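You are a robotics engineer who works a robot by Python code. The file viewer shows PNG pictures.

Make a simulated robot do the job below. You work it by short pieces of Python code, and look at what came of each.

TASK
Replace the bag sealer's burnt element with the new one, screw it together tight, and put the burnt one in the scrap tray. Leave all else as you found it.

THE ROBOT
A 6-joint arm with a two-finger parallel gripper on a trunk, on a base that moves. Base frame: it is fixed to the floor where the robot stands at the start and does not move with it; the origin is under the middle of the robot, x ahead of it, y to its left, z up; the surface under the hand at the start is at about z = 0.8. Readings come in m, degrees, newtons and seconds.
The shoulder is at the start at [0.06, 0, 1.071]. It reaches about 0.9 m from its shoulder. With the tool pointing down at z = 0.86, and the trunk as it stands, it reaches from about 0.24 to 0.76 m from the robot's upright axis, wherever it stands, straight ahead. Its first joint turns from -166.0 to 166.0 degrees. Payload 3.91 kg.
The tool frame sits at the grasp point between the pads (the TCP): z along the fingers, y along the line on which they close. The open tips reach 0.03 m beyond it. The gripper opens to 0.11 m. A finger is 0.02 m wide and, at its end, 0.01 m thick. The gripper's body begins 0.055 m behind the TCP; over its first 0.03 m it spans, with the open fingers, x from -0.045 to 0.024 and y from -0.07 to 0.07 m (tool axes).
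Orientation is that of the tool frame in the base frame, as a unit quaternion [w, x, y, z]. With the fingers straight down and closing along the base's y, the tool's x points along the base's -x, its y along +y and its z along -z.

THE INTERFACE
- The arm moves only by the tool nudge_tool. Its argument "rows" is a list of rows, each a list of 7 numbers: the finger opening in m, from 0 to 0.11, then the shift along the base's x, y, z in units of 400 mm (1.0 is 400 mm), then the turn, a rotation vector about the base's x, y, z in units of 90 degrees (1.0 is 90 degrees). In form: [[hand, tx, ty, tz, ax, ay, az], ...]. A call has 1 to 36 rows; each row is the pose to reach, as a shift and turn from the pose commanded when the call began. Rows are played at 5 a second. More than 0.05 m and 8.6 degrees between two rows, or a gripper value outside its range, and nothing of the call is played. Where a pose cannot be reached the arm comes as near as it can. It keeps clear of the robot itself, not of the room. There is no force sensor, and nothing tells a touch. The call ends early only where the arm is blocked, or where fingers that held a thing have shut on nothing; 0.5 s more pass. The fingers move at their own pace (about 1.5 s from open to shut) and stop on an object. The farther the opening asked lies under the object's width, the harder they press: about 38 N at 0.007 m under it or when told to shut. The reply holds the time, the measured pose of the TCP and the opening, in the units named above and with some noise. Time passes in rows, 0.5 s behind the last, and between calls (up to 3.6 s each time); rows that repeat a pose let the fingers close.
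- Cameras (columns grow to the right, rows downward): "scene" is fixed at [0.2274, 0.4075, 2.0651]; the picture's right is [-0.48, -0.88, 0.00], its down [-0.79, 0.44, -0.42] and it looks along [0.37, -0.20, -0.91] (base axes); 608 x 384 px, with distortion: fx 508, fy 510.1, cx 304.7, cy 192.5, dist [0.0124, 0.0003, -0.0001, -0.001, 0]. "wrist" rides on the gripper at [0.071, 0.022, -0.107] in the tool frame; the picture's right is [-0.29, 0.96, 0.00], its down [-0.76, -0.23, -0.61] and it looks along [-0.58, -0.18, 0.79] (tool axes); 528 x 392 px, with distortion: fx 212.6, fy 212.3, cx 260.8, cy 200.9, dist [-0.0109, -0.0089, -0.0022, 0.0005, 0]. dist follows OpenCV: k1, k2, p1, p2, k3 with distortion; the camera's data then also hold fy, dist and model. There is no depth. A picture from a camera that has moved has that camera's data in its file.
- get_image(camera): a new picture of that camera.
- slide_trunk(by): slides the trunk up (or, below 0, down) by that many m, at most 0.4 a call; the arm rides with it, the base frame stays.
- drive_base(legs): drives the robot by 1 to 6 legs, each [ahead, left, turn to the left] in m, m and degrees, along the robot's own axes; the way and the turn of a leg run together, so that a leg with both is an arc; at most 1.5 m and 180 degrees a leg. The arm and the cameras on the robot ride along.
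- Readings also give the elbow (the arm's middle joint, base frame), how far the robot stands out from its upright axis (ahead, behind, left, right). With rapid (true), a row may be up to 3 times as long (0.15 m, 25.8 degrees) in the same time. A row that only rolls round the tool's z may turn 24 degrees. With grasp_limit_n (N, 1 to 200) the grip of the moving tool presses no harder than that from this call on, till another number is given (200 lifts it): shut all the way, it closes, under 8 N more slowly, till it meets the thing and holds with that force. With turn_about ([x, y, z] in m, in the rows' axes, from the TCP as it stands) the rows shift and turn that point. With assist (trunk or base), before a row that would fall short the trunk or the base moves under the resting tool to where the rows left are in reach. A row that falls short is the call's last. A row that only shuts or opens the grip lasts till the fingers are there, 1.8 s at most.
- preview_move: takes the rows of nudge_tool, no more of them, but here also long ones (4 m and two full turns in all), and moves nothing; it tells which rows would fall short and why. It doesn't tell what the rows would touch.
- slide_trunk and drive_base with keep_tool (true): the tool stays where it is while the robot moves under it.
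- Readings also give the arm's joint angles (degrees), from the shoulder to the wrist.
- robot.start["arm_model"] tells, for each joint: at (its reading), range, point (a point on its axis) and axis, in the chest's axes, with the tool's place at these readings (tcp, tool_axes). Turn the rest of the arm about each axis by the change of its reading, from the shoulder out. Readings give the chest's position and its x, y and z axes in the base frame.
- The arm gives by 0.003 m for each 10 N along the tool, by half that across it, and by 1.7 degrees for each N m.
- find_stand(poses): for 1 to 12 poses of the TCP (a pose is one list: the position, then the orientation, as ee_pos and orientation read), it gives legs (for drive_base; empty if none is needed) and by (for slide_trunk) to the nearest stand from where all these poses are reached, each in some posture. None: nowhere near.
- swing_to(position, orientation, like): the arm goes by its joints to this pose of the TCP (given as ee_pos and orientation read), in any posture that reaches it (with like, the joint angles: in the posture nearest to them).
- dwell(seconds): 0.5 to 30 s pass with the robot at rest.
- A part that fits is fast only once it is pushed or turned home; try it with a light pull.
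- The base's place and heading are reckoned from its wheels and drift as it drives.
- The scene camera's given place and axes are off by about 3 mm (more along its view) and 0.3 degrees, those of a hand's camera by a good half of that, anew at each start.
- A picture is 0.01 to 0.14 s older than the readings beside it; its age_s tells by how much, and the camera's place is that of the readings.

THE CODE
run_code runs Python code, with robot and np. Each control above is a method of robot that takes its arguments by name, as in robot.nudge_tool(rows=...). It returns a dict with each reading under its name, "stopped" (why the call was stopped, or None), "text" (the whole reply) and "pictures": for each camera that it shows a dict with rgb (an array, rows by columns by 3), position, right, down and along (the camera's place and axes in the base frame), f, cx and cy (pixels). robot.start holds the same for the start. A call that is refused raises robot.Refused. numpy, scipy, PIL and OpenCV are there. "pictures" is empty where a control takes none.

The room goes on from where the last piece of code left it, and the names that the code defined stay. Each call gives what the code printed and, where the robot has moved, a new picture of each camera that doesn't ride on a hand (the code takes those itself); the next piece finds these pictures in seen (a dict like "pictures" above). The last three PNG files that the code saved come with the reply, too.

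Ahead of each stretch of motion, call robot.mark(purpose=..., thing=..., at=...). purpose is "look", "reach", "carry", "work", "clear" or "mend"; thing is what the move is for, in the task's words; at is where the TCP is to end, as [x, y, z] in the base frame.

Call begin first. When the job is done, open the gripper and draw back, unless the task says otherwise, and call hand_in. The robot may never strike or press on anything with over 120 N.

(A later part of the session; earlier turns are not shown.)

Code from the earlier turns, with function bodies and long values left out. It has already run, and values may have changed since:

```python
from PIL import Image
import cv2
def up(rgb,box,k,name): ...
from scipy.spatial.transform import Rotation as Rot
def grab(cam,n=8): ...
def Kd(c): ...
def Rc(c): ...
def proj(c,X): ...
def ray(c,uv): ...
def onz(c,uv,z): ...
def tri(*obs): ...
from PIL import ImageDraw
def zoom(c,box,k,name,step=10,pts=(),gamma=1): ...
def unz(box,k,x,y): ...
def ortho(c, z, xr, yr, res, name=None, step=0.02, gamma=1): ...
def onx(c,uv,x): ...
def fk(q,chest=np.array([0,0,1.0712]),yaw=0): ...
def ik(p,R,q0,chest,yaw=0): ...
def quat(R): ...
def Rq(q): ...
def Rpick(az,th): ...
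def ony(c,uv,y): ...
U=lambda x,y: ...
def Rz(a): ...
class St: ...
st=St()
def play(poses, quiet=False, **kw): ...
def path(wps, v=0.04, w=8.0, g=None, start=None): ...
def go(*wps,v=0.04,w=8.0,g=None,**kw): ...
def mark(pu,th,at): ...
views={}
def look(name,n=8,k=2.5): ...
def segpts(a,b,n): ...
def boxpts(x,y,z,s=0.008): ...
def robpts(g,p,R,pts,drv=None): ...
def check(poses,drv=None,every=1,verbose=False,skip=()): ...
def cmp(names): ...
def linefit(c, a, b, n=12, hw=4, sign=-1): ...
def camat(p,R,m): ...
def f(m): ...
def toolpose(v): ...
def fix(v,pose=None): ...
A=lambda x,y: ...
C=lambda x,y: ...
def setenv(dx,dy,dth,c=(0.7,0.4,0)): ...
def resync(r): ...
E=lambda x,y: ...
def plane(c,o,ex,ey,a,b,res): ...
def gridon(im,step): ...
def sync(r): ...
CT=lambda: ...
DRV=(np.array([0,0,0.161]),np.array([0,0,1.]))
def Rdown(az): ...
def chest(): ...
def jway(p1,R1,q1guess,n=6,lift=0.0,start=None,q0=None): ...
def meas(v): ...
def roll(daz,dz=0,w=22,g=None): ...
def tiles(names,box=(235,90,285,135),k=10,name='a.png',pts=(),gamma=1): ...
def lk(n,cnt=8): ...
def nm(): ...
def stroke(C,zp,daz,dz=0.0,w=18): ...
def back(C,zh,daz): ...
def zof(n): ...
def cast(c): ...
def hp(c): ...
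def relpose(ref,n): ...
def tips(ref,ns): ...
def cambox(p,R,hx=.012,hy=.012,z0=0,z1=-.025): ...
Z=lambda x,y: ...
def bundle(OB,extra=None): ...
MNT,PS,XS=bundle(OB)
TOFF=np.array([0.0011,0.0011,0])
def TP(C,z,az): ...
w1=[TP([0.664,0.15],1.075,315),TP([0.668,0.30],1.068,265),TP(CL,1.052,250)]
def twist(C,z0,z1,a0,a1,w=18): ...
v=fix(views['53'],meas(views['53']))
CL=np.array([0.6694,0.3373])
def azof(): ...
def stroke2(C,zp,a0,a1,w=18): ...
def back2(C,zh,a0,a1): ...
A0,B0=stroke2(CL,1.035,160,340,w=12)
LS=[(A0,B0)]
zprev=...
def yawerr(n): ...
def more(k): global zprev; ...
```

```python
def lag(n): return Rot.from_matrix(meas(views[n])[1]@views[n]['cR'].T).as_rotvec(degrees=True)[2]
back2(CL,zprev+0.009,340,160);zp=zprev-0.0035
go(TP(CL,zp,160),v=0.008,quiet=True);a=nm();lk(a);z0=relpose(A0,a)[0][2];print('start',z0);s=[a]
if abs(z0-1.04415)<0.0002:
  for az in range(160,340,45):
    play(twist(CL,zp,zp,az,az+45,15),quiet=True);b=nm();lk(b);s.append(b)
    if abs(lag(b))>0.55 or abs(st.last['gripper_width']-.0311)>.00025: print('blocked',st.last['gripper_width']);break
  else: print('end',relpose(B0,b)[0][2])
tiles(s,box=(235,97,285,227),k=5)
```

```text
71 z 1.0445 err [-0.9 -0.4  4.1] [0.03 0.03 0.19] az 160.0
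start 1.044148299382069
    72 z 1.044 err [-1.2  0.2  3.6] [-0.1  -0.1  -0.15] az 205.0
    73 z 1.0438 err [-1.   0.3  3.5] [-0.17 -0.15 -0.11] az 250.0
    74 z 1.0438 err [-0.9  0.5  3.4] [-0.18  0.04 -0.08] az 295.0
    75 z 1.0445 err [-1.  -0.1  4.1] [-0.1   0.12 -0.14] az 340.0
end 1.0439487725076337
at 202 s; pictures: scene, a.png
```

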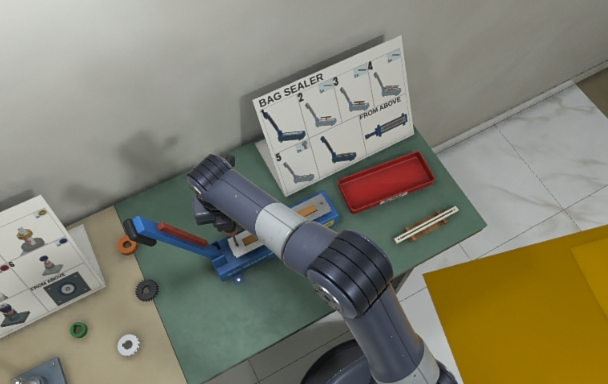

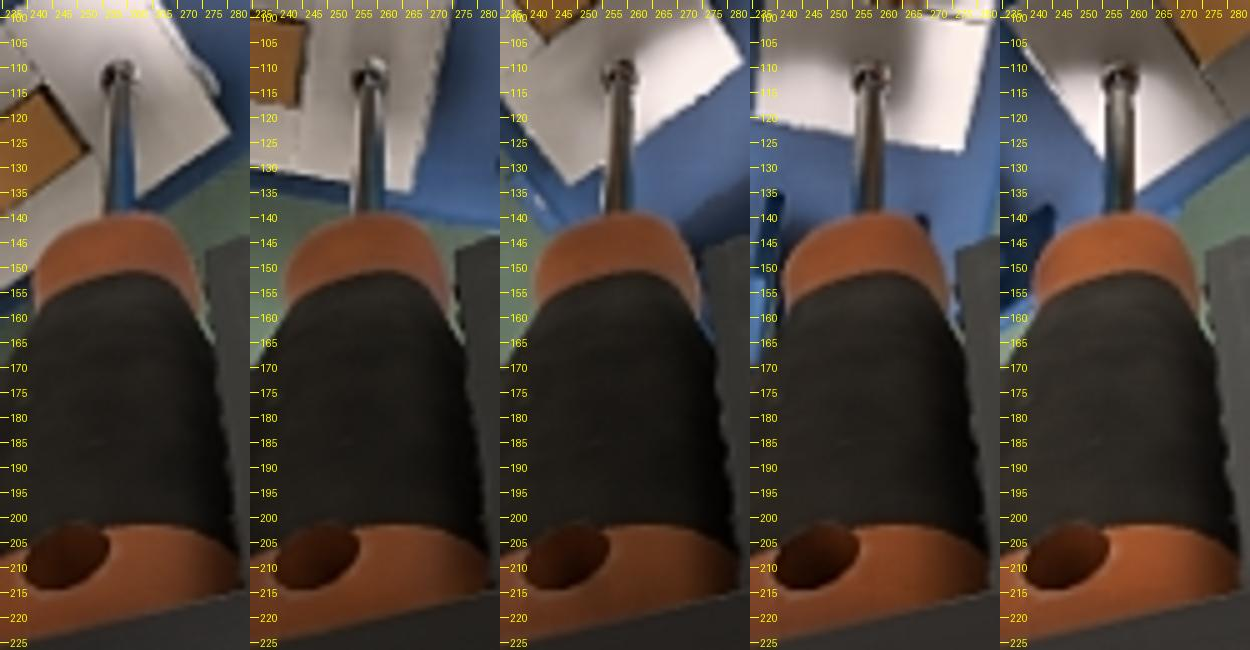

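```python
mark('clear','left screw',[*CL,1.07])
go(TP(CL,1.07,340),v=0.008);a=nm();lk(a,16)
tiles([s[-1],a],box=(245,97,275,127),k=20)
views['S']=grab('scene',24);tiles(['S1','S'],box=(305,180,340,220),k=20,name='c.png')
zoom(views[a],(0,0,528,260),2.5,'b.png',20)
```

```text
t 203.4 cmd [0.6687 0.3387 1.07  ] err mm [-0.6  1.2  0.7] deg [-0.21  0.15 -0.04] w 0.0311 q [-18.4, 36.7, 0.0, 66.4, -0.1, 77.0, -142.2] stop None
    76 z 1.0704 err [-0.2  0.7  0.4] [-0.19  0.08 -0.04] az 340.0
at 203 s; pictures: scene, a.png, c.png, b.png
```

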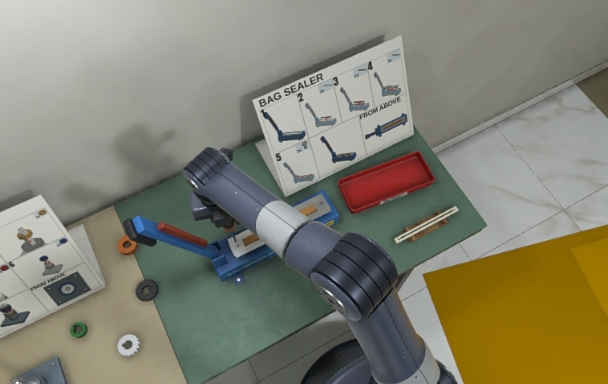

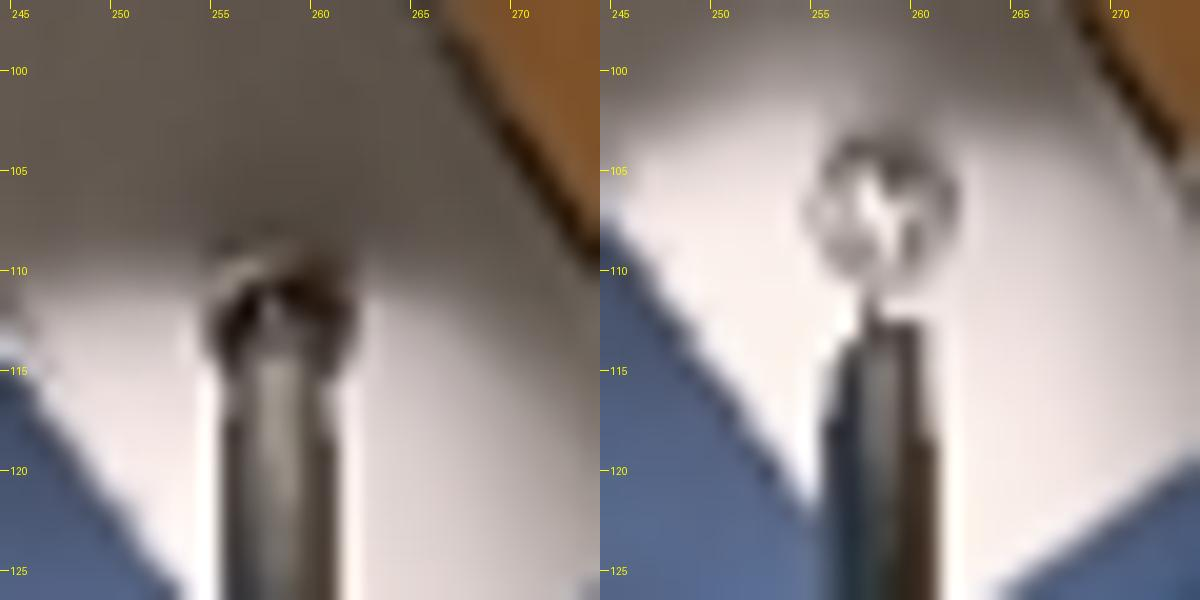

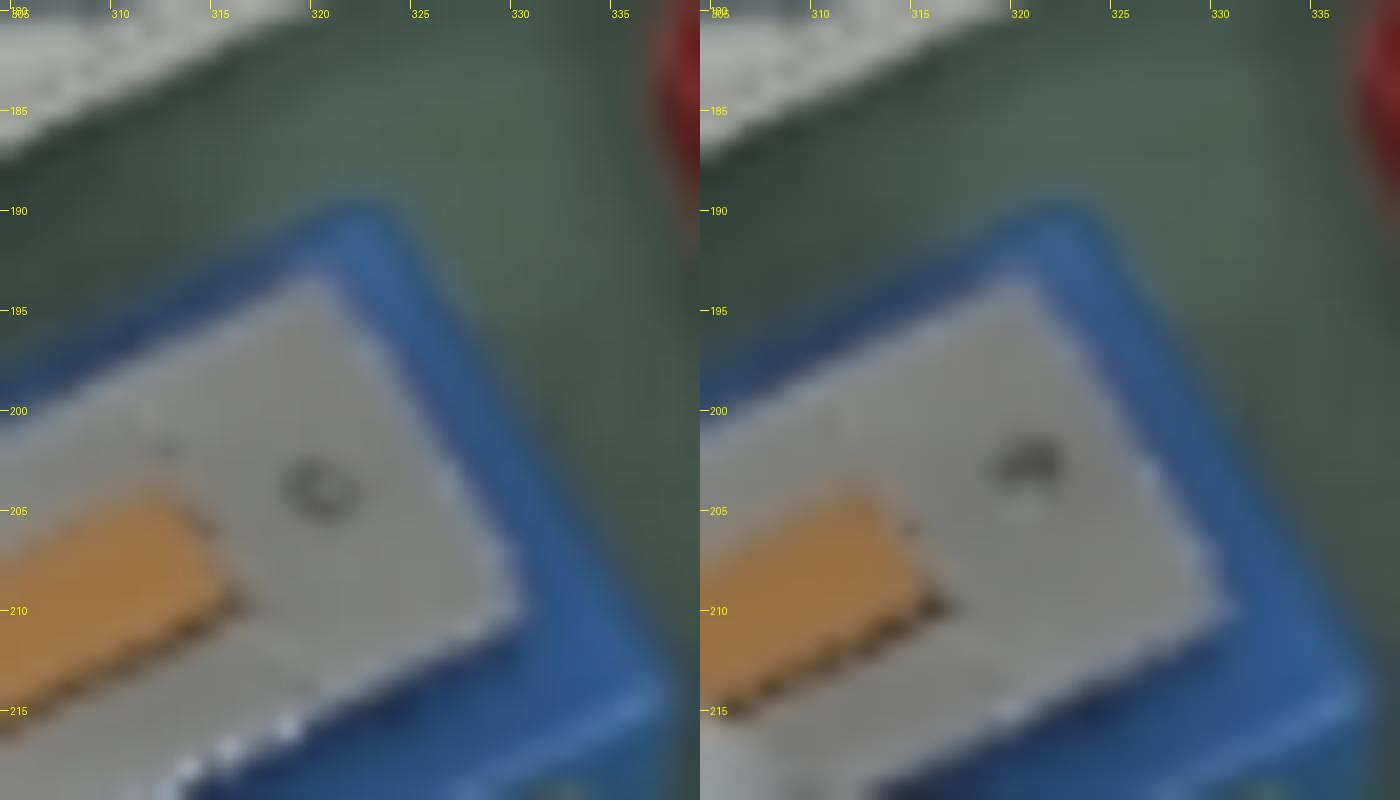

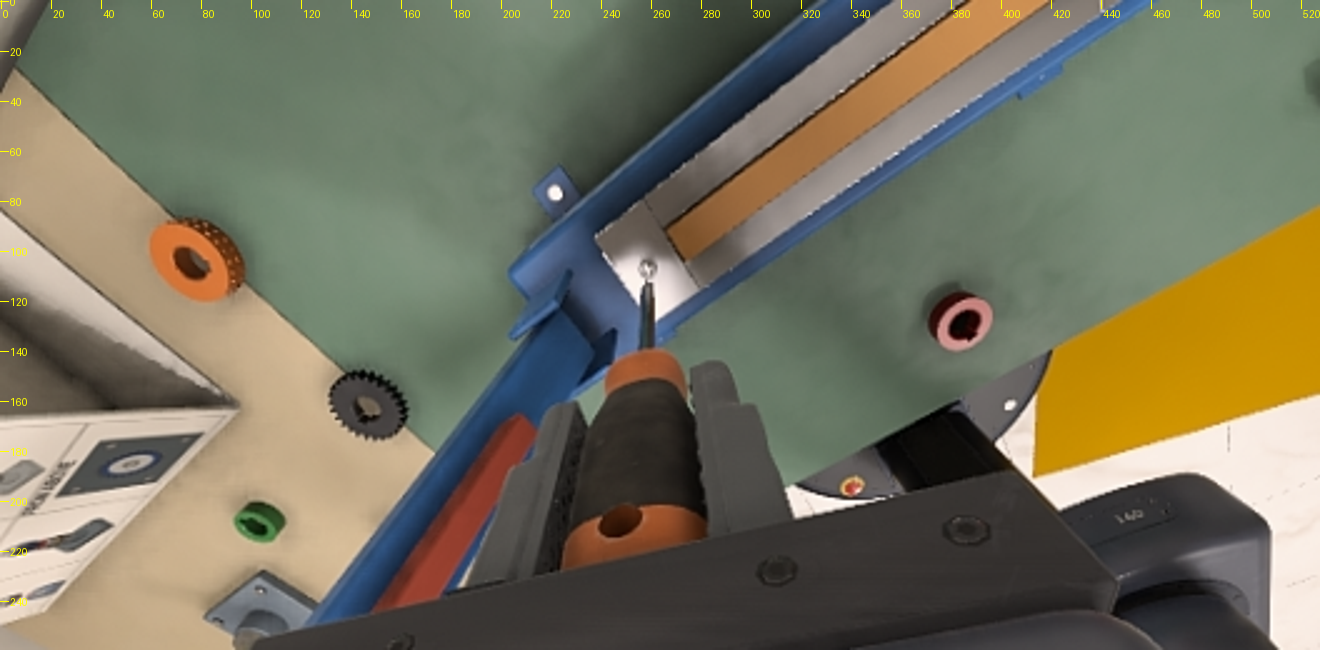

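```python
DRV=(np.array([0.001,0.001,0.161]),np.array([0,0,1.]))
PA2=np.array([0.481,0.4818,0.8185]);RA2=Rpick(0,3.8)
wa=[([0.62,0.335,1.085],Rpick(-20,88)),([0.53,0.37,1.06],Rpick(-18,75)),([0.475,0.43,0.98],Rpick(-12,48)),([0.465,0.47,0.90],Rpick(-5,20))]
wb=[([0.475,0.4818,0.85],Rpick(0,6)),(PA2+[0,0,0.012],RA2)]
check(path(wa+wb[:1]),DRV)
mark('carry','screwdriver',PA2)
go(*wa);c=look('77',16,k=0);zoom(c,(300,0,528,160),6,'a.png')
play(path(wb,v=0.03)+path([(PA2,RA2)],v=0.006,start=wb[-1]));lk('78')
play([(0.056,st.p,st.R)]);lk('79')
tiles(['17','78','79'],box=(200,100,320,235),k=4,name='b.png')
```

```text
15 rows; ikerr 0.0000 qmin [ -74.   16.    0.   69. -107.   43. -142.] qmax [-19.  73.   0. 117.  -0.  84.  -1.] dq [ 7.  9.  0.  9. 16.  8. 20.]
   [(('body', 'table'), 0.011, 14), (('wrist', 'table'), 0.011, 14), (('fore', 'table'), 0.025, 14), (('handle', 'table'), 0.028, 14), (('shaft', 'table'), 0.031, 14), (('shaft', 'body'), 0.036, 9)]
t 207.0 cmd [0.465 0.47  0.9  ] err mm [-0.9  0.5 -1.9] deg [-0.03 -0.27  0.23] w 0.031 q [-73.3, 55.0, 0.0, 113.7, -98.4, 68.1, -11.8] stop None
t 209.3 cmd [0.481  0.4818 0.8185] err mm [-0.9  0.   0.2] deg [-0.32  0.01  0.01] w 0.031 q [-72.6, 79.3, 0.0, 101.9, -108.0, 86.5, 0.9] stop None
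    78 z 0.819 err [-0.6  0.3  0.5] [-0.3   0.02 -0.09] az 0.0
t 210.0 cmd [0.481  0.4818 0.8185] err mm [-1.4  0.  -0.9] deg [ 0.08 -0.15 -0.08] w 0.0562 q [-72.7, 79.5, 0.0, 101.8, -107.9, 86.8, 1.4] stop None
    79 z 0.8183 err [-1.1  0.3 -0.2] [ 0.07 -0.2  -0.08] az 0.0
at 210 s; pictures: scene, a.png, b.png
```

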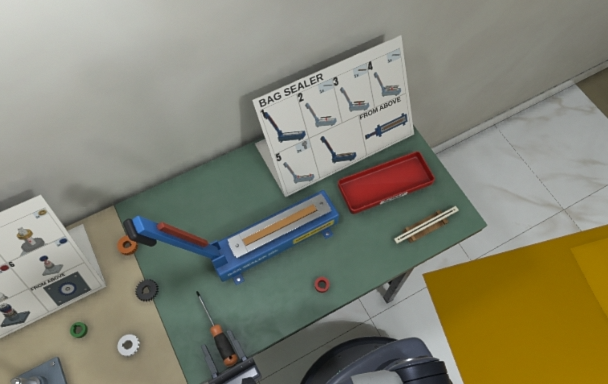

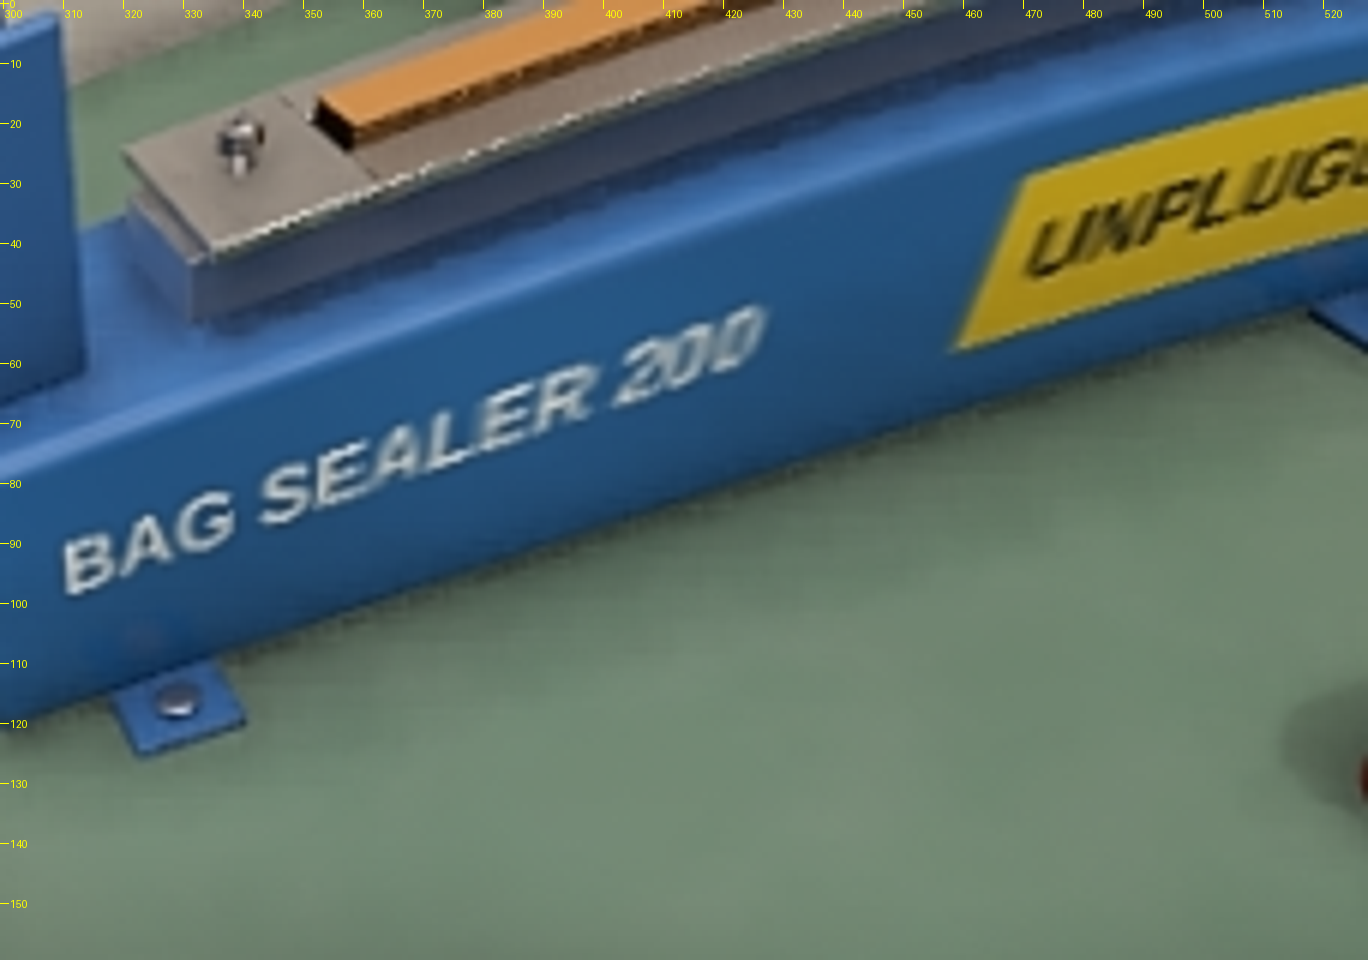

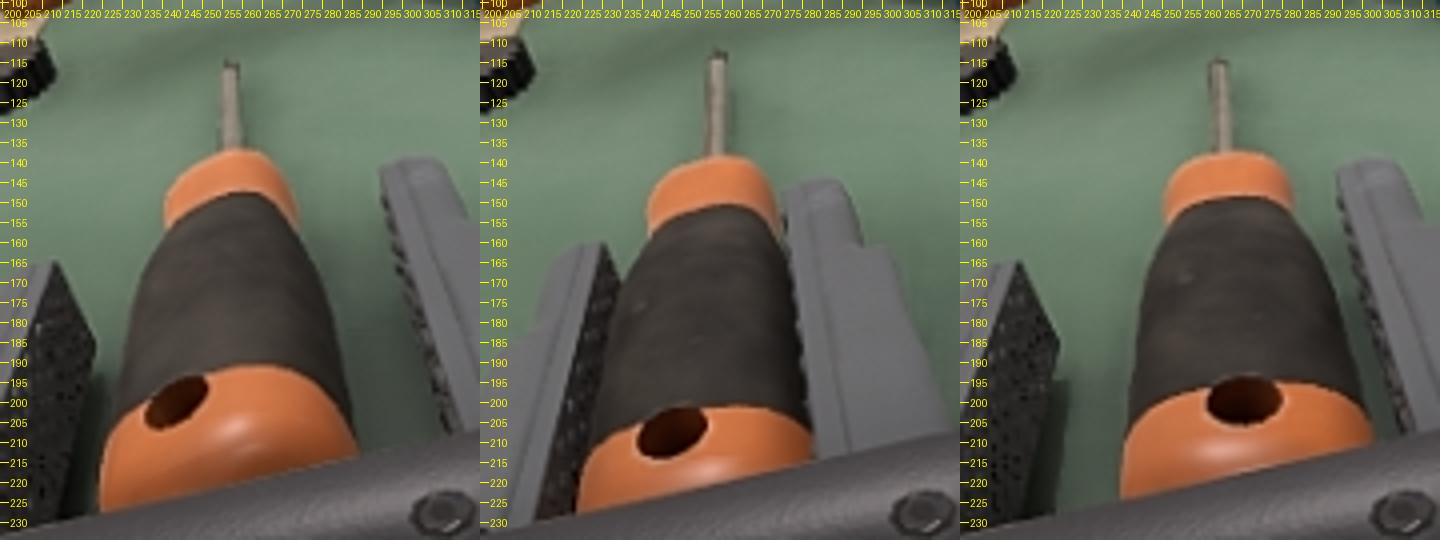

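```python
AZS=np.degrees(np.arctan2(*(XS['sR']-XS['sL'])[[1,0]]));print(AZS)
RF=Rdown(AZS);EU=-RF[:,0];EV=-RF[:,1];MID=(XS['sR']+XS['sL'])/2;print(MID,EU,EV)
def SP(u,v,z): return np.r_[(MID+EU*u+EV*v)[:2],z]
v=fix(views['77'],meas(views['77']));U=lambda x,y:unz((300,0),6,x,y)
def onv(c,uv,vv):
    d=ray(c,uv);X=c['position']+d*(vv-(c['position']-MID)@EV)/(d@EV);return np.array([(X-MID)@EU,vv,X[2]])
print('plate top',onv(v,U(213,250),-.0267),'bot',onv(v,U(213,262),-.0267),'bar top',onv(v,U(191,262),-.02),'bar bot',onv(v,U(193,326),-.02),'cover top',onv(v,U(355,130),-.0095),onv(v,U(355,150),-.0095),'screw top',onv(v,U(240,122),0),'hole',onv(v,U(240,170),0))
PF=SP(-0.04,0,0.9035)
wp=[([0.475,0.48,0.875],Rpick(-3,10)),([0.49,0.42,0.95],Rpick(-25,35)),([0.56,0.29,0.99],Rpick(-60,65)),([0.645,0.19,0.975],Rpick(-87,86)),(PF+[0,0,0.035],RF)]
ps=path(wp,g=0.074);check(ps[1:])
mark('reach','clamp frame',PF)
play(ps);c=look('80',16)
```

```text
-91.52613675030025
[0.6656 0.2199 0.8819] [ 0.0266  0.9996 -0.    ] [ 0.9996 -0.0266  0.    ]
plate top [ 0.1331 -0.0267  0.8775] bot [ 0.1331 -0.0267  0.8754] bar top [ 0.1349 -0.02    0.8736] bar bot [ 0.1346 -0.02    0.8621] cover top [ 0.1003 -0.0095  0.8809] [ 0.1    -0.0095  0.8776] screw top [0.1185 0.     0.8853] hole [0.1184 0.     0.8773]
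18 rows; ikerr 0.0000 qmin [ -73.   27.    0.   81. -105.   52.  -89.] qmax [ -0.  69.   0. 112.  -0.  81.  -3.] dq [6. 8. 0. 5. 8. 6. 9.]
   [(('body', 'table'), 0.024, 0), (('wrist', 'table'), 0.027, 0), (('fing', 'frame'), 0.037, 17), (('fore', 'table'), 0.044, 0), (('fing', 'table'), 0.046, 0), (('fing', 'body'), 0.057, 17)]
t 214.3 cmd [0.6645 0.1799 0.9385] err mm [ 0.7 -0.1 -2. ] deg [-0.08 -0.24  0.07] w 0.0742 q [-0.4, 43.0, 0.0, 81.7, 0.0, 55.1, -88.7] stop None
at 214 s; pictures: scene, w_80.png
```

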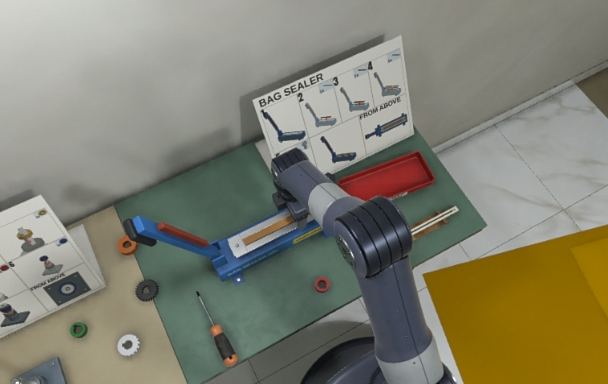

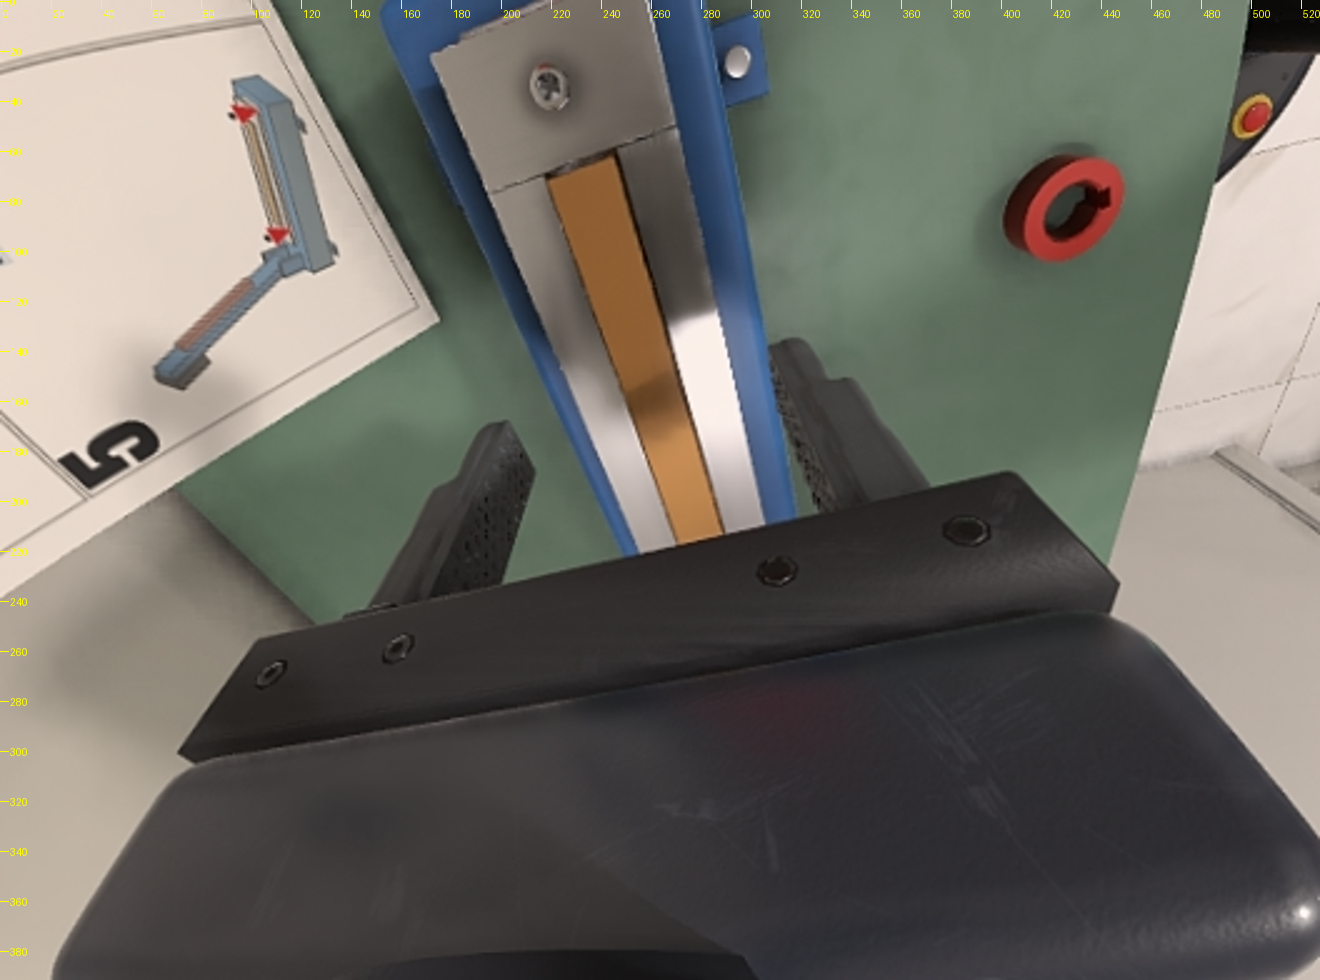

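```python
def orthoS(c,z,ur,vr,res,name=None,step=0.005,gamma=1,lab=2):
    us=np.arange(ur[1],ur[0],-res);vs=np.arange(vr[1],vr[0],-res);Vv,Uu=np.meshgrid(vs,us,indexing='ij')
    X=MID*[1,1,0]+Uu.reshape(-1,1)*EU+Vv.reshape(-1,1)*EV+[0,0,z];uv=proj(c,X).astype(np.float32)
    rgb=(255*(c['flt']/255)**gamma).astype(np.uint8)
    im=Image.fromarray(cv2.remap(rgb,uv[:,0].reshape(Uu.shape),uv[:,1].reshape(Uu.shape),cv2.INTER_CUBIC));d=ImageDraw.Draw(im)
    for i in range(int(np.ceil(vr[0]/step)),int(vr[1]/step)+1):
        for j in range(int(np.ceil(ur[0]/step)),int(np.floor(ur[1]/step))+1):
            a=(ur[1]-j*step)/res;b=(vr[1]-i*step)/res;d.line([a-2,b,a+2,b],fill='cyan');d.line([a,b-2,a,b+2],fill='cyan')
            if j%lab==0:d.text((a-8,2),'%d'%round(j*step*1e3),fill='yellow')
            if i%lab==0:d.text((2,b-5),'%d'%round(i*step*1e3),fill='yellow')
    if name: im.save(name)
    return np.array(im)
def FV(n): return fix(views[n],meas(views[n]))
def uvz(X): return np.array([(X-MID)@EU,(X-MID)@EV,X[2]])
orthoS(FV('80'),.878,(-.145,0.02),(-.04,.04),.00012,'a.png');print(uvz(meas(views['80'])[0]))
PF=SP(-0.04,0,0.9025)
go((PF,RF),v=0.015);lk('81',16);orthoS(FV('81'),.878,(-.145,0.02),(-.04,.04),.00012,'b.png');print(uvz(meas(views['81'])[0]))
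zoom(views['81'],(150,0,380,240),4,'c.png')
```

```text
[-0.0402  0.0011  0.9361]
t 216.4 cmd [0.6645 0.1799 0.9025] err mm [-1.4  0.4 -1.4] deg [-0.08 -0.24  0.07] w 0.0742 q [-0.4, 46.5, 0.0, 82.8, -0.1, 50.5, -88.7] stop None
    81 z 0.9016 err [-0.5 -0.1 -0.9] [-0.1  -0.18  0.03] az 268.5
[-0.0401 -0.0005  0.9016]
at 216 s; pictures: scene, a.png, b.png, c.png
```

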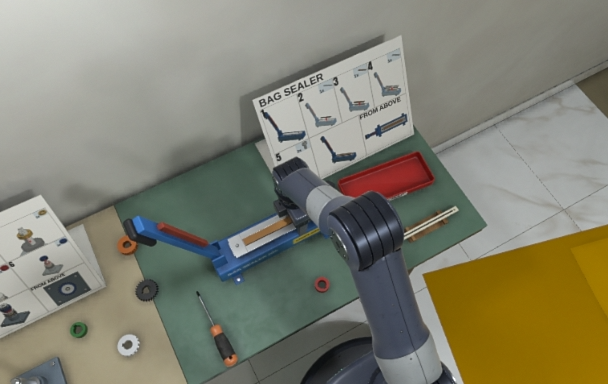

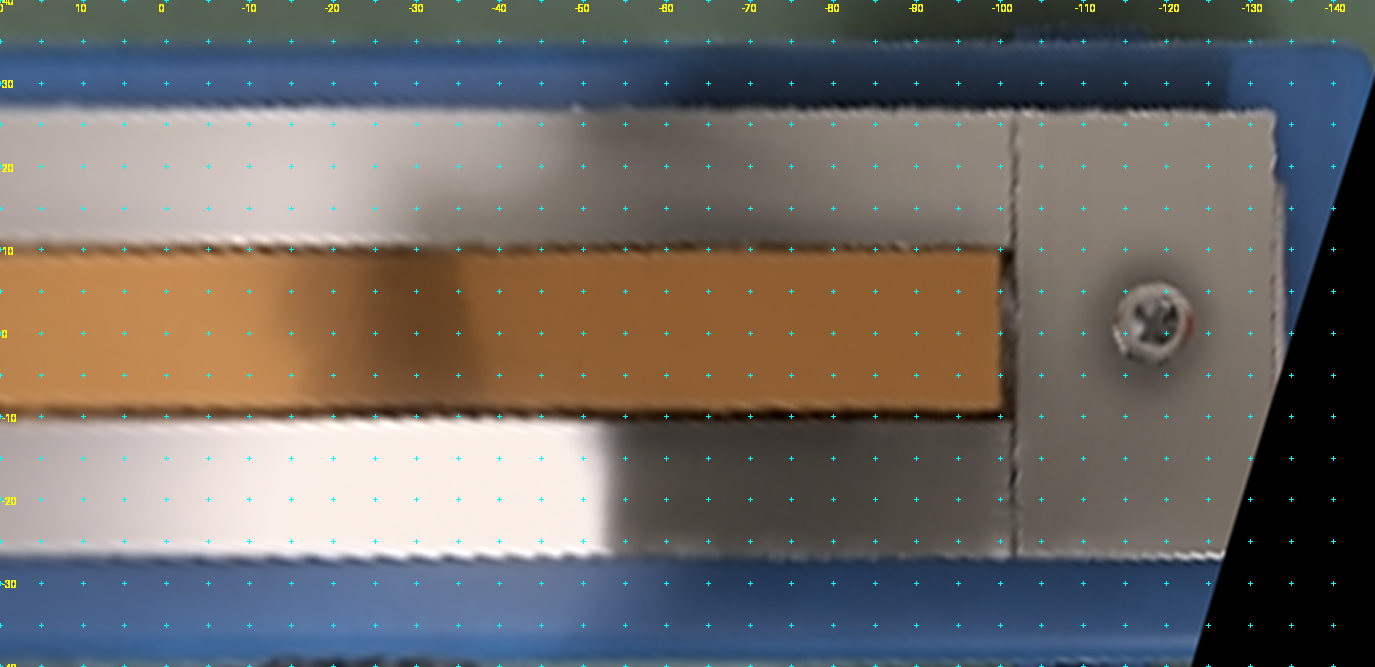

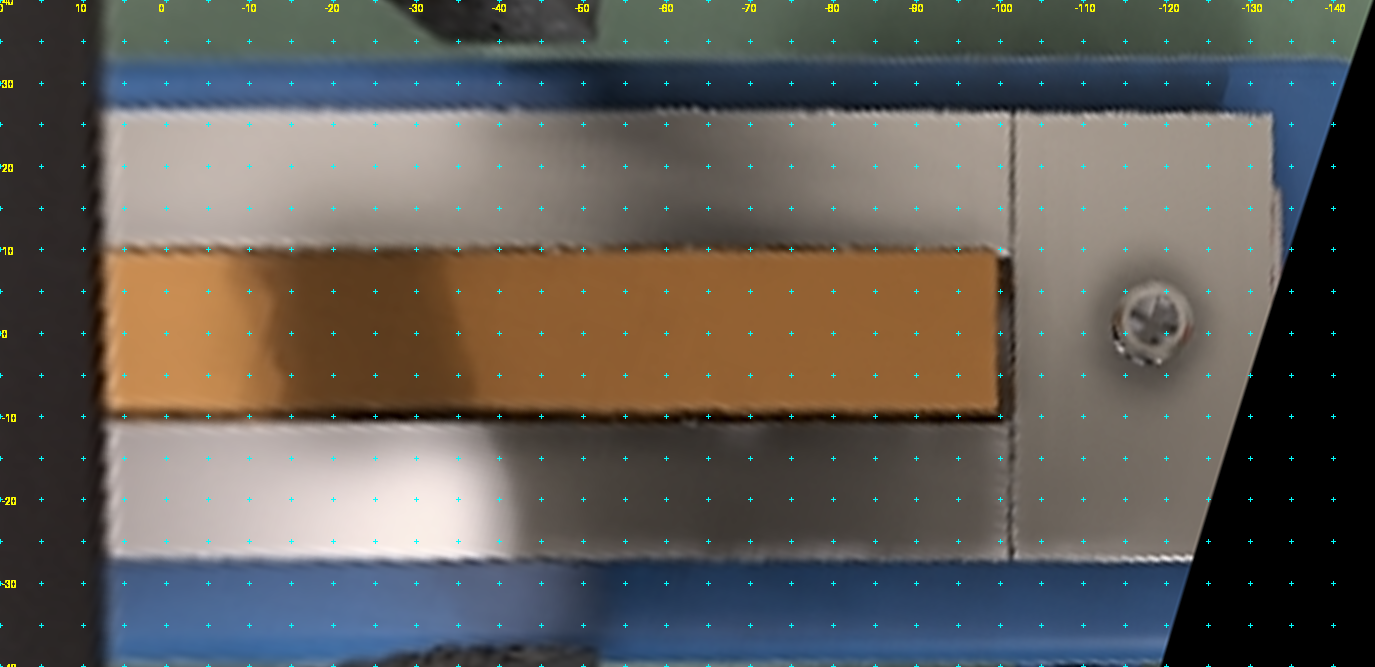

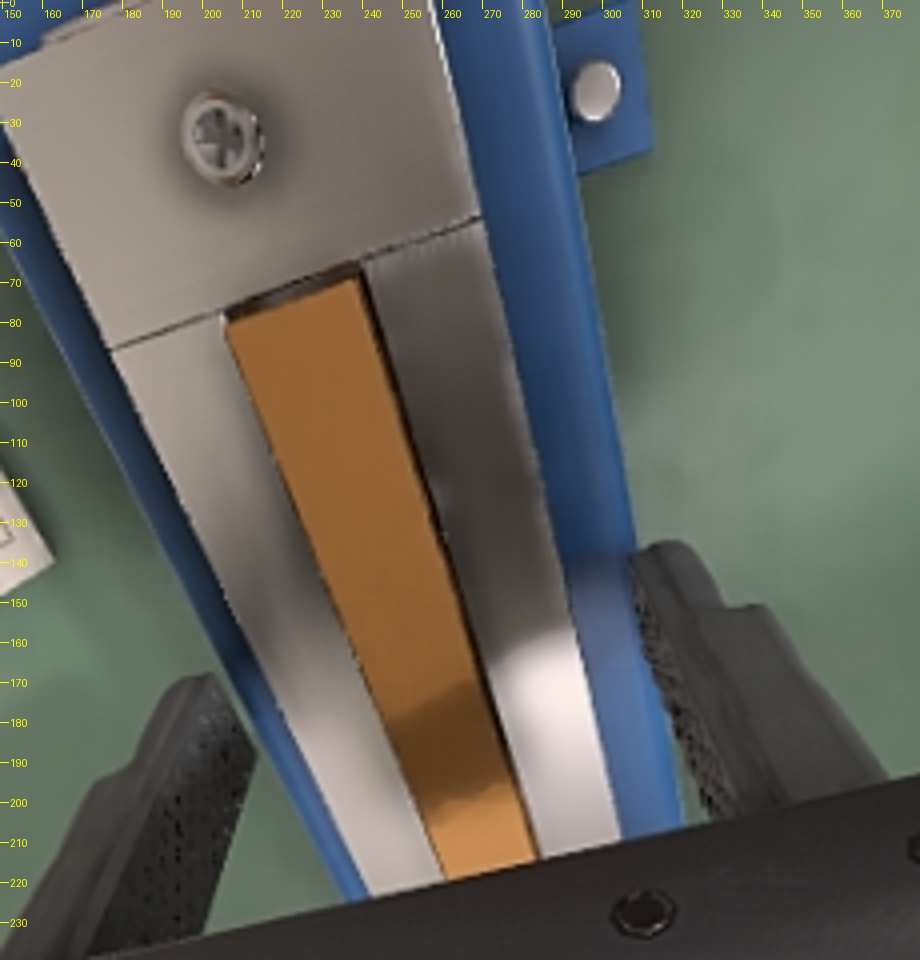

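```python
play([(0.0,st.p,st.R)]*2,grasp_limit_n=30);lk('82',16)
mark('carry','clamp frame',[0.555,0.26,0.834])
go((PF+[0,0,0.007],RF),v=0.003);lk('83',16)
tiles(['81','82','83'],box=(150,0,320,230),k=3)
views['S']=grab('scene',16);tiles(['S1','S'],box=(215,225,260,270),k=15,name='c.png')
```

```text
t 217.5 cmd [0.6645 0.1799 0.9025] err mm [-0.6  0.8 -0.8] deg [-0.24  0.08  0.07] w 0.0537 q [-0.5, 46.5, 0.0, 82.7, -0.1, 50.8, -88.5] stop None
    82 z 0.9019 err [-0.1  0.2 -0.6] [-0.21  0.07  0.01] az 268.5
t 219.0 cmd [0.6645 0.1799 0.9095] err mm [-1.   0.7  0.6] deg [-0.4   0.09 -0.09] w 0.0537 q [-0.5, 45.8, 0.0, 82.5, -0.4, 51.7, -88.3] stop None
    83 z 0.9093 err [-0.3  0.3 -0.2] [-0.36  0.09 -0.09] az 268.5
at 219 s; pictures: scene, a.png, c.png
```

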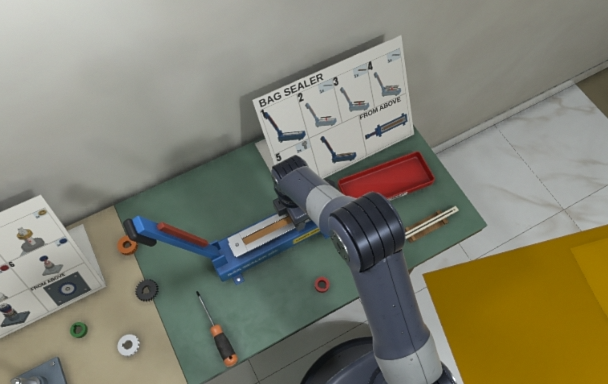

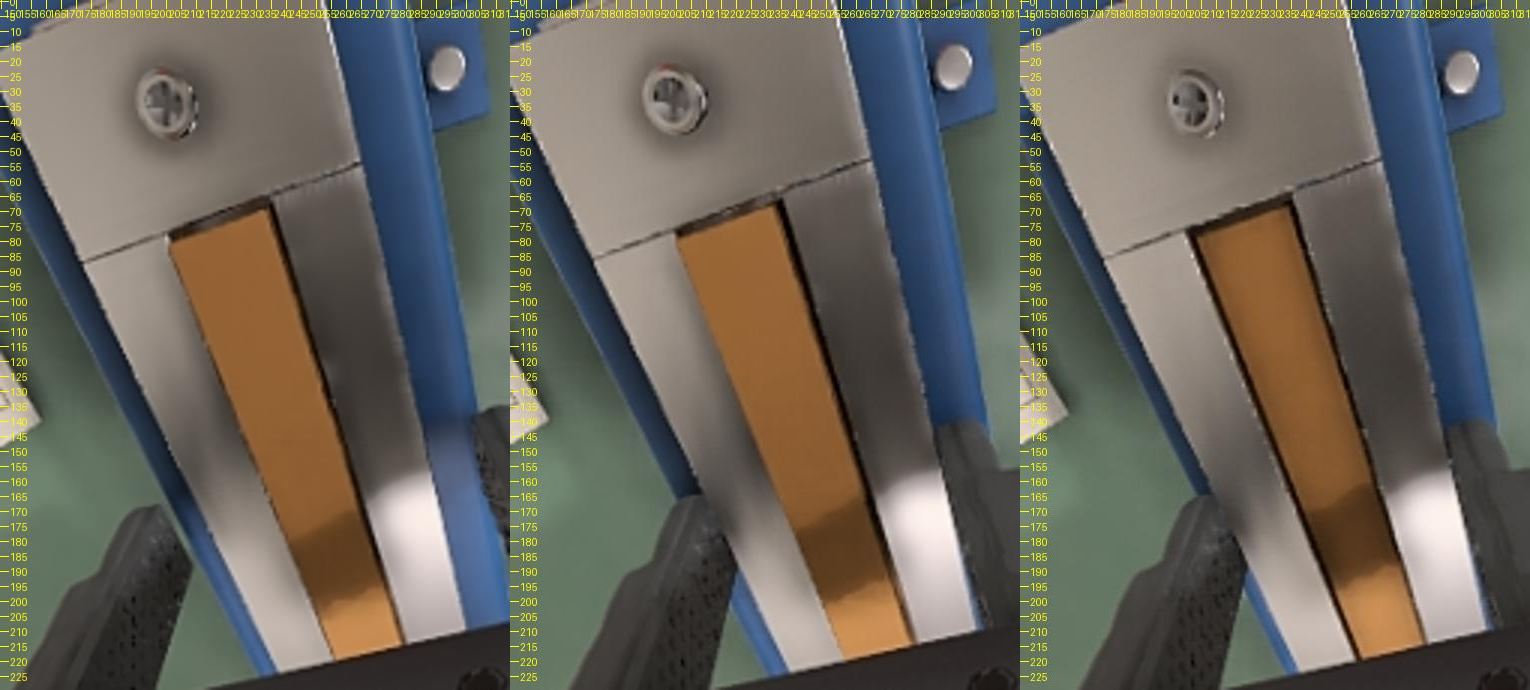

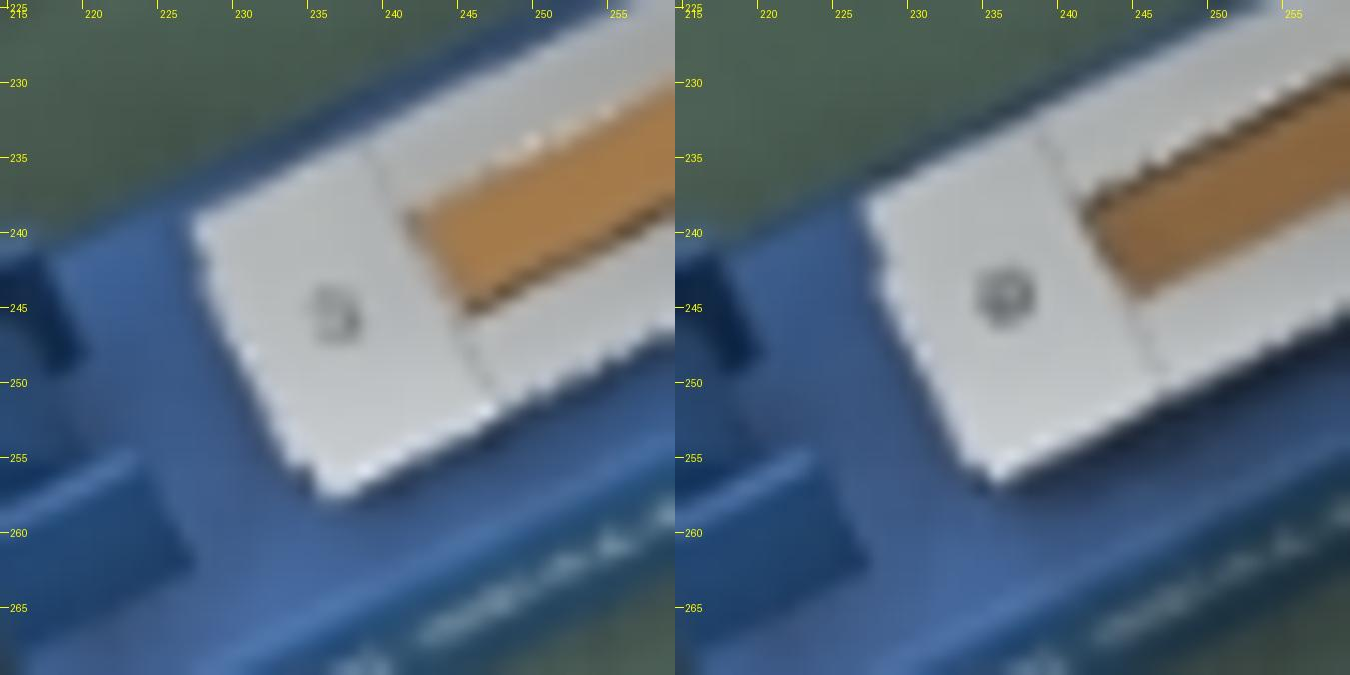

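```python
go((PF+[0,0,0.03],RF),v=0.008);c=look('84',16,k=0)
tiles(['82','83','84'],box=(180,10,230,60),k=10)
def ringfit(c,z):
    im=plane(c,[0.497,0.193,z],[0,-1,0],[1,0,0],.03,.03,.0002);return gridon(im,25)
Image.fromarray(np.vstack([np.hstack([ringfit(FV(n),z) for n in('8','80','22','76','84')]) for z in(.81,.814)])).save('b.png')
```

```text
t 220.3 cmd [0.6645 0.1799 0.9325] err mm [-0.2 -0.3  0.8] deg [-0.16  0.    0.07] w 0.0537 q [-0.4, 43.4, 0.0, 81.8, 0.0, 54.7, -88.7] stop None
at 220 s; pictures: scene, a.png, b.png
```

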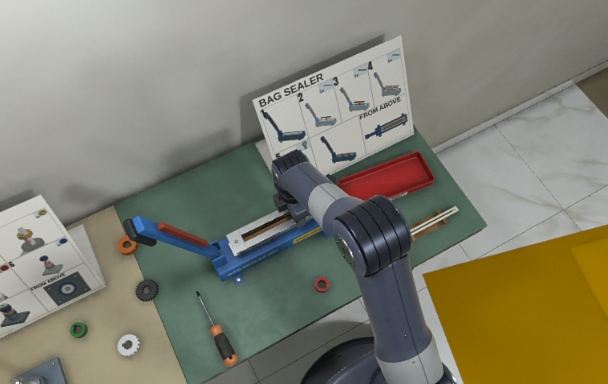

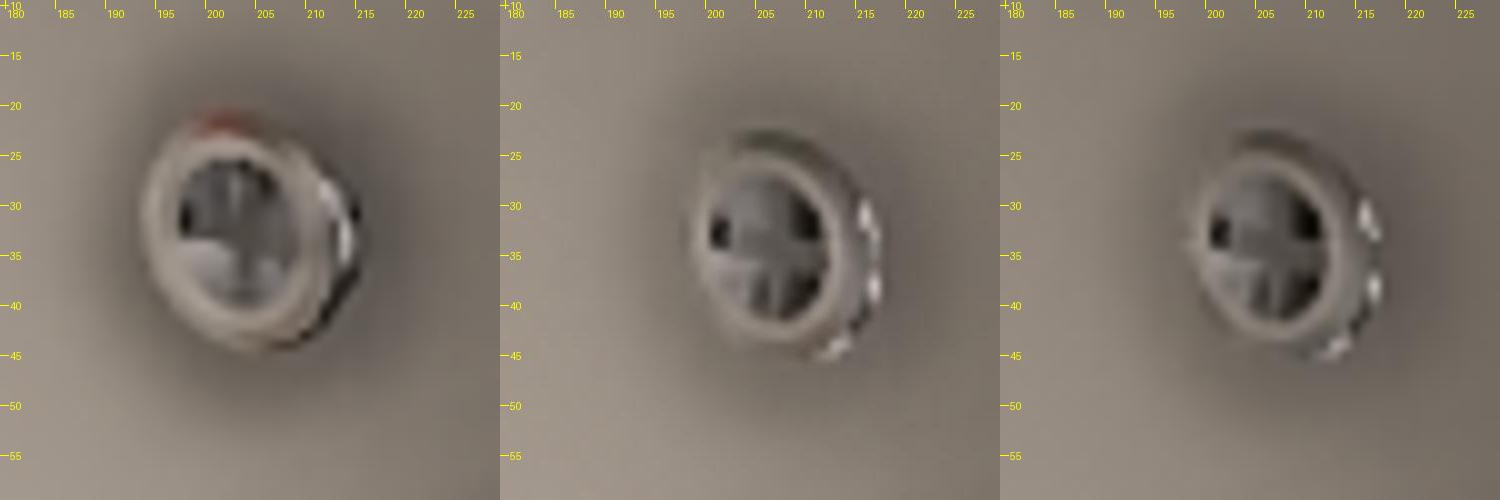

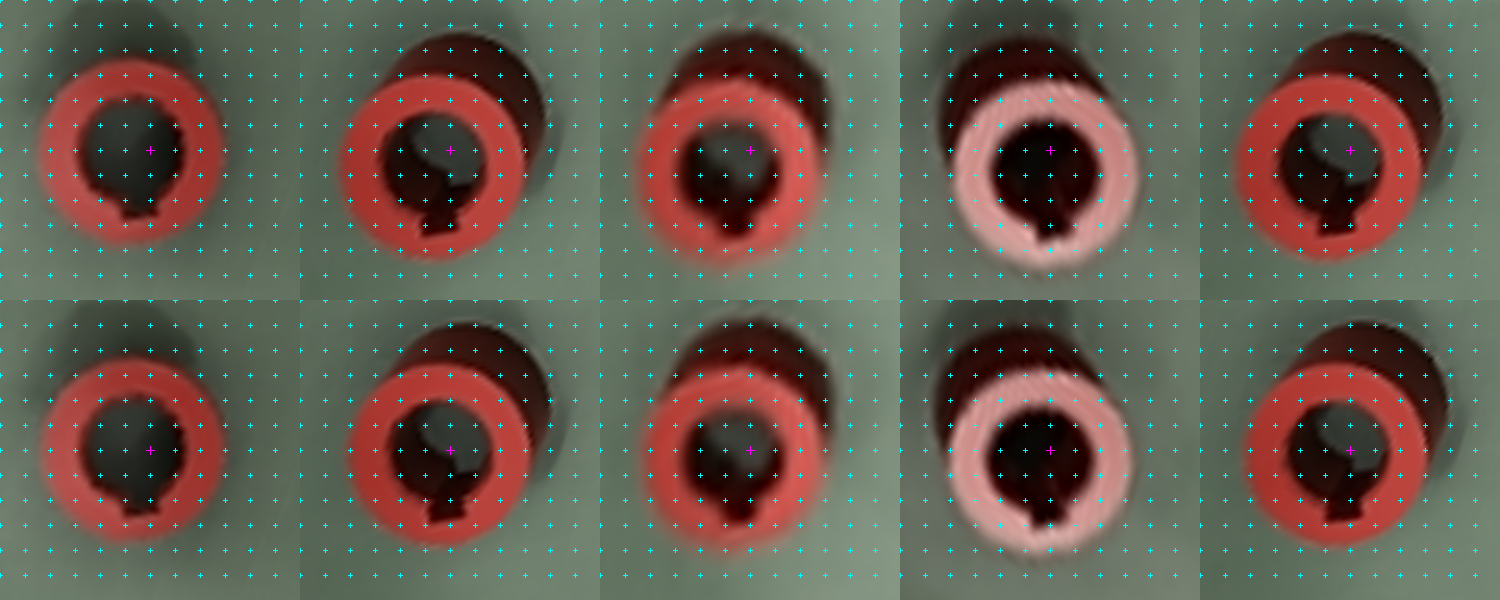

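```python
PFP=np.r_[(np.array([0.497,0.1957,0])-0.04*EU)[:2],0.8415]
mark('carry','clamp frame',PFP)
w=[([0.62,0.175,0.937],RF),([0.55,0.165,0.915],RF),(PFP+[0.005,0,0.035],RF),(PFP+[0,0,0.012],RF)]
play(path(w,v=0.022)+path([(PFP,RF)],v=0.004,start=w[-1]));lk('85',12)
play([(0.07,st.p,st.R)]);lk('86',12)
tiles(['84','85','86'],box=(150,0,320,230),k=3)
```

```text
t 224.1 cmd [0.4959 0.1557 0.8415] err mm [-0.7 -0.2  0.4] deg [-0.   -0.16 -0.09] w 0.0537 q [4.2, 40.2, 0.0, 116.6, 0.2, 23.1, -93.4] stop None
    85 z 0.8421 err [-0.9 -0.   0.6] [ 0.02 -0.1  -0.09] az 268.5
t 224.9 cmd [0.4959 0.1557 0.8415] err mm [-1.6 -0.2 -0.1] deg [ 0.   -0.    0.07] w 0.0695 q [4.1, 40.4, 0.0, 116.6, 0.2, 23.0, -93.4] stop None
    86 z 0.8414 err [-1.3 -0.  -0.1] [0.04 0.   0.01] az 268.5
at 225 s; pictures: scene, a.png
```

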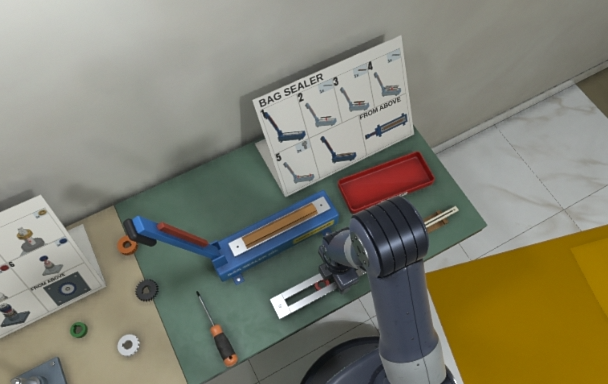

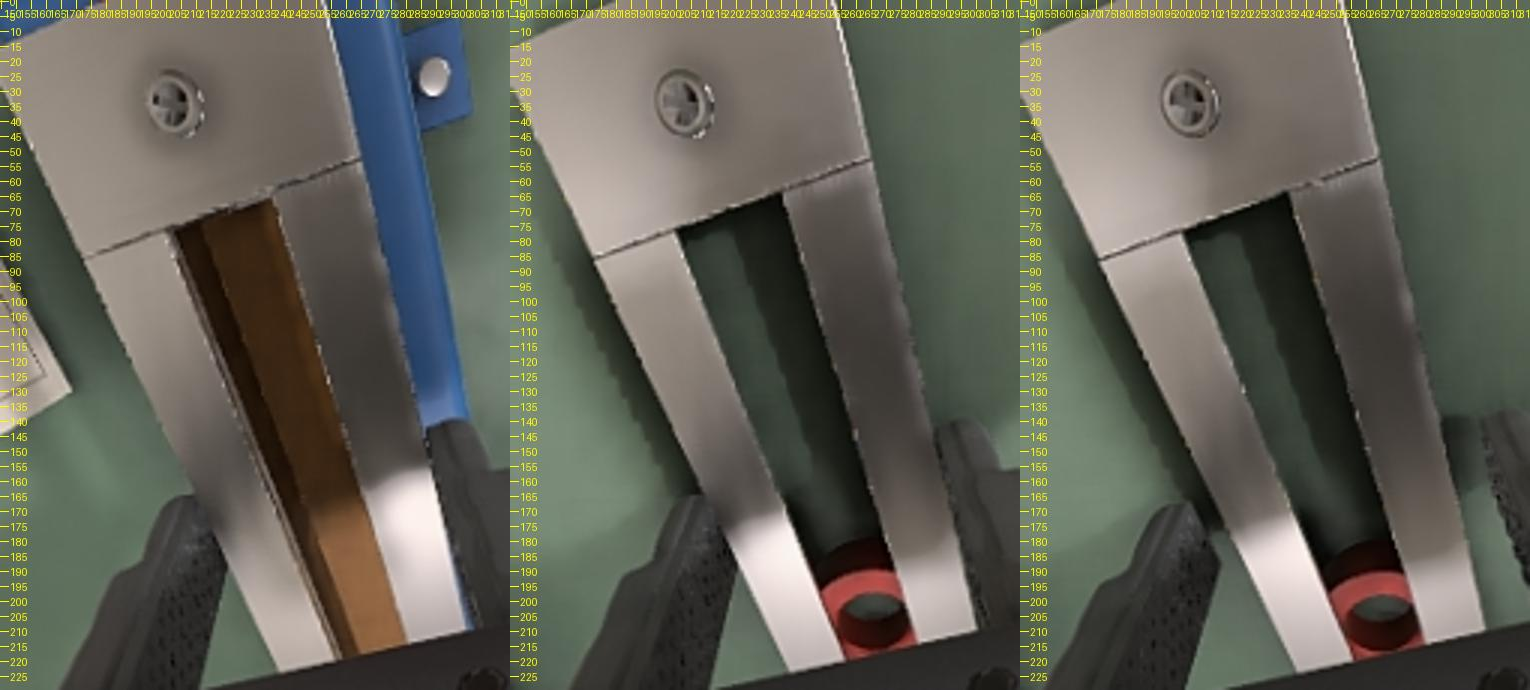

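```python
PC=SP(-0.025,0,0.9065)
mark('reach','cover strip',PC)
w=[(PFP+[0,0,0.04],RF),([0.54,0.17,0.935],RF),([0.60,0.185,0.95],RF)]
play(path(w[:1],v=0.02)+path(w[1:],start=w[0],g=0.05));look('87',16)
go((SP(-0.025,0,0.935),RF),g=0.034);look('88',16,k=0)
Image.fromarray(np.vstack([orthoS(FV(n),.875,(-.145,0.02),(-.035,.035),.00012) for n in('87','88')])).save('a.png')
```

```text
t 227.6 cmd [0.6   0.185 0.95 ] err mm [ 0.   0.  -0.4] deg [-0.08  0.08  0.07] w 0.0495 q [-1.1, 33.9, 0.0, 95.1, -0.1, 51.0, -88.0] stop None
t 228.8 cmd [0.6649 0.1949 0.935 ] err mm [0.2 1.7 0.4] deg [-0.16  0.33  0.07] w 0.0337 q [-2.3, 43.3, 0.0, 81.7, -0.1, 55.2, -86.7] stop None
at 229 s; pictures: scene, w_87.png, a.png
```

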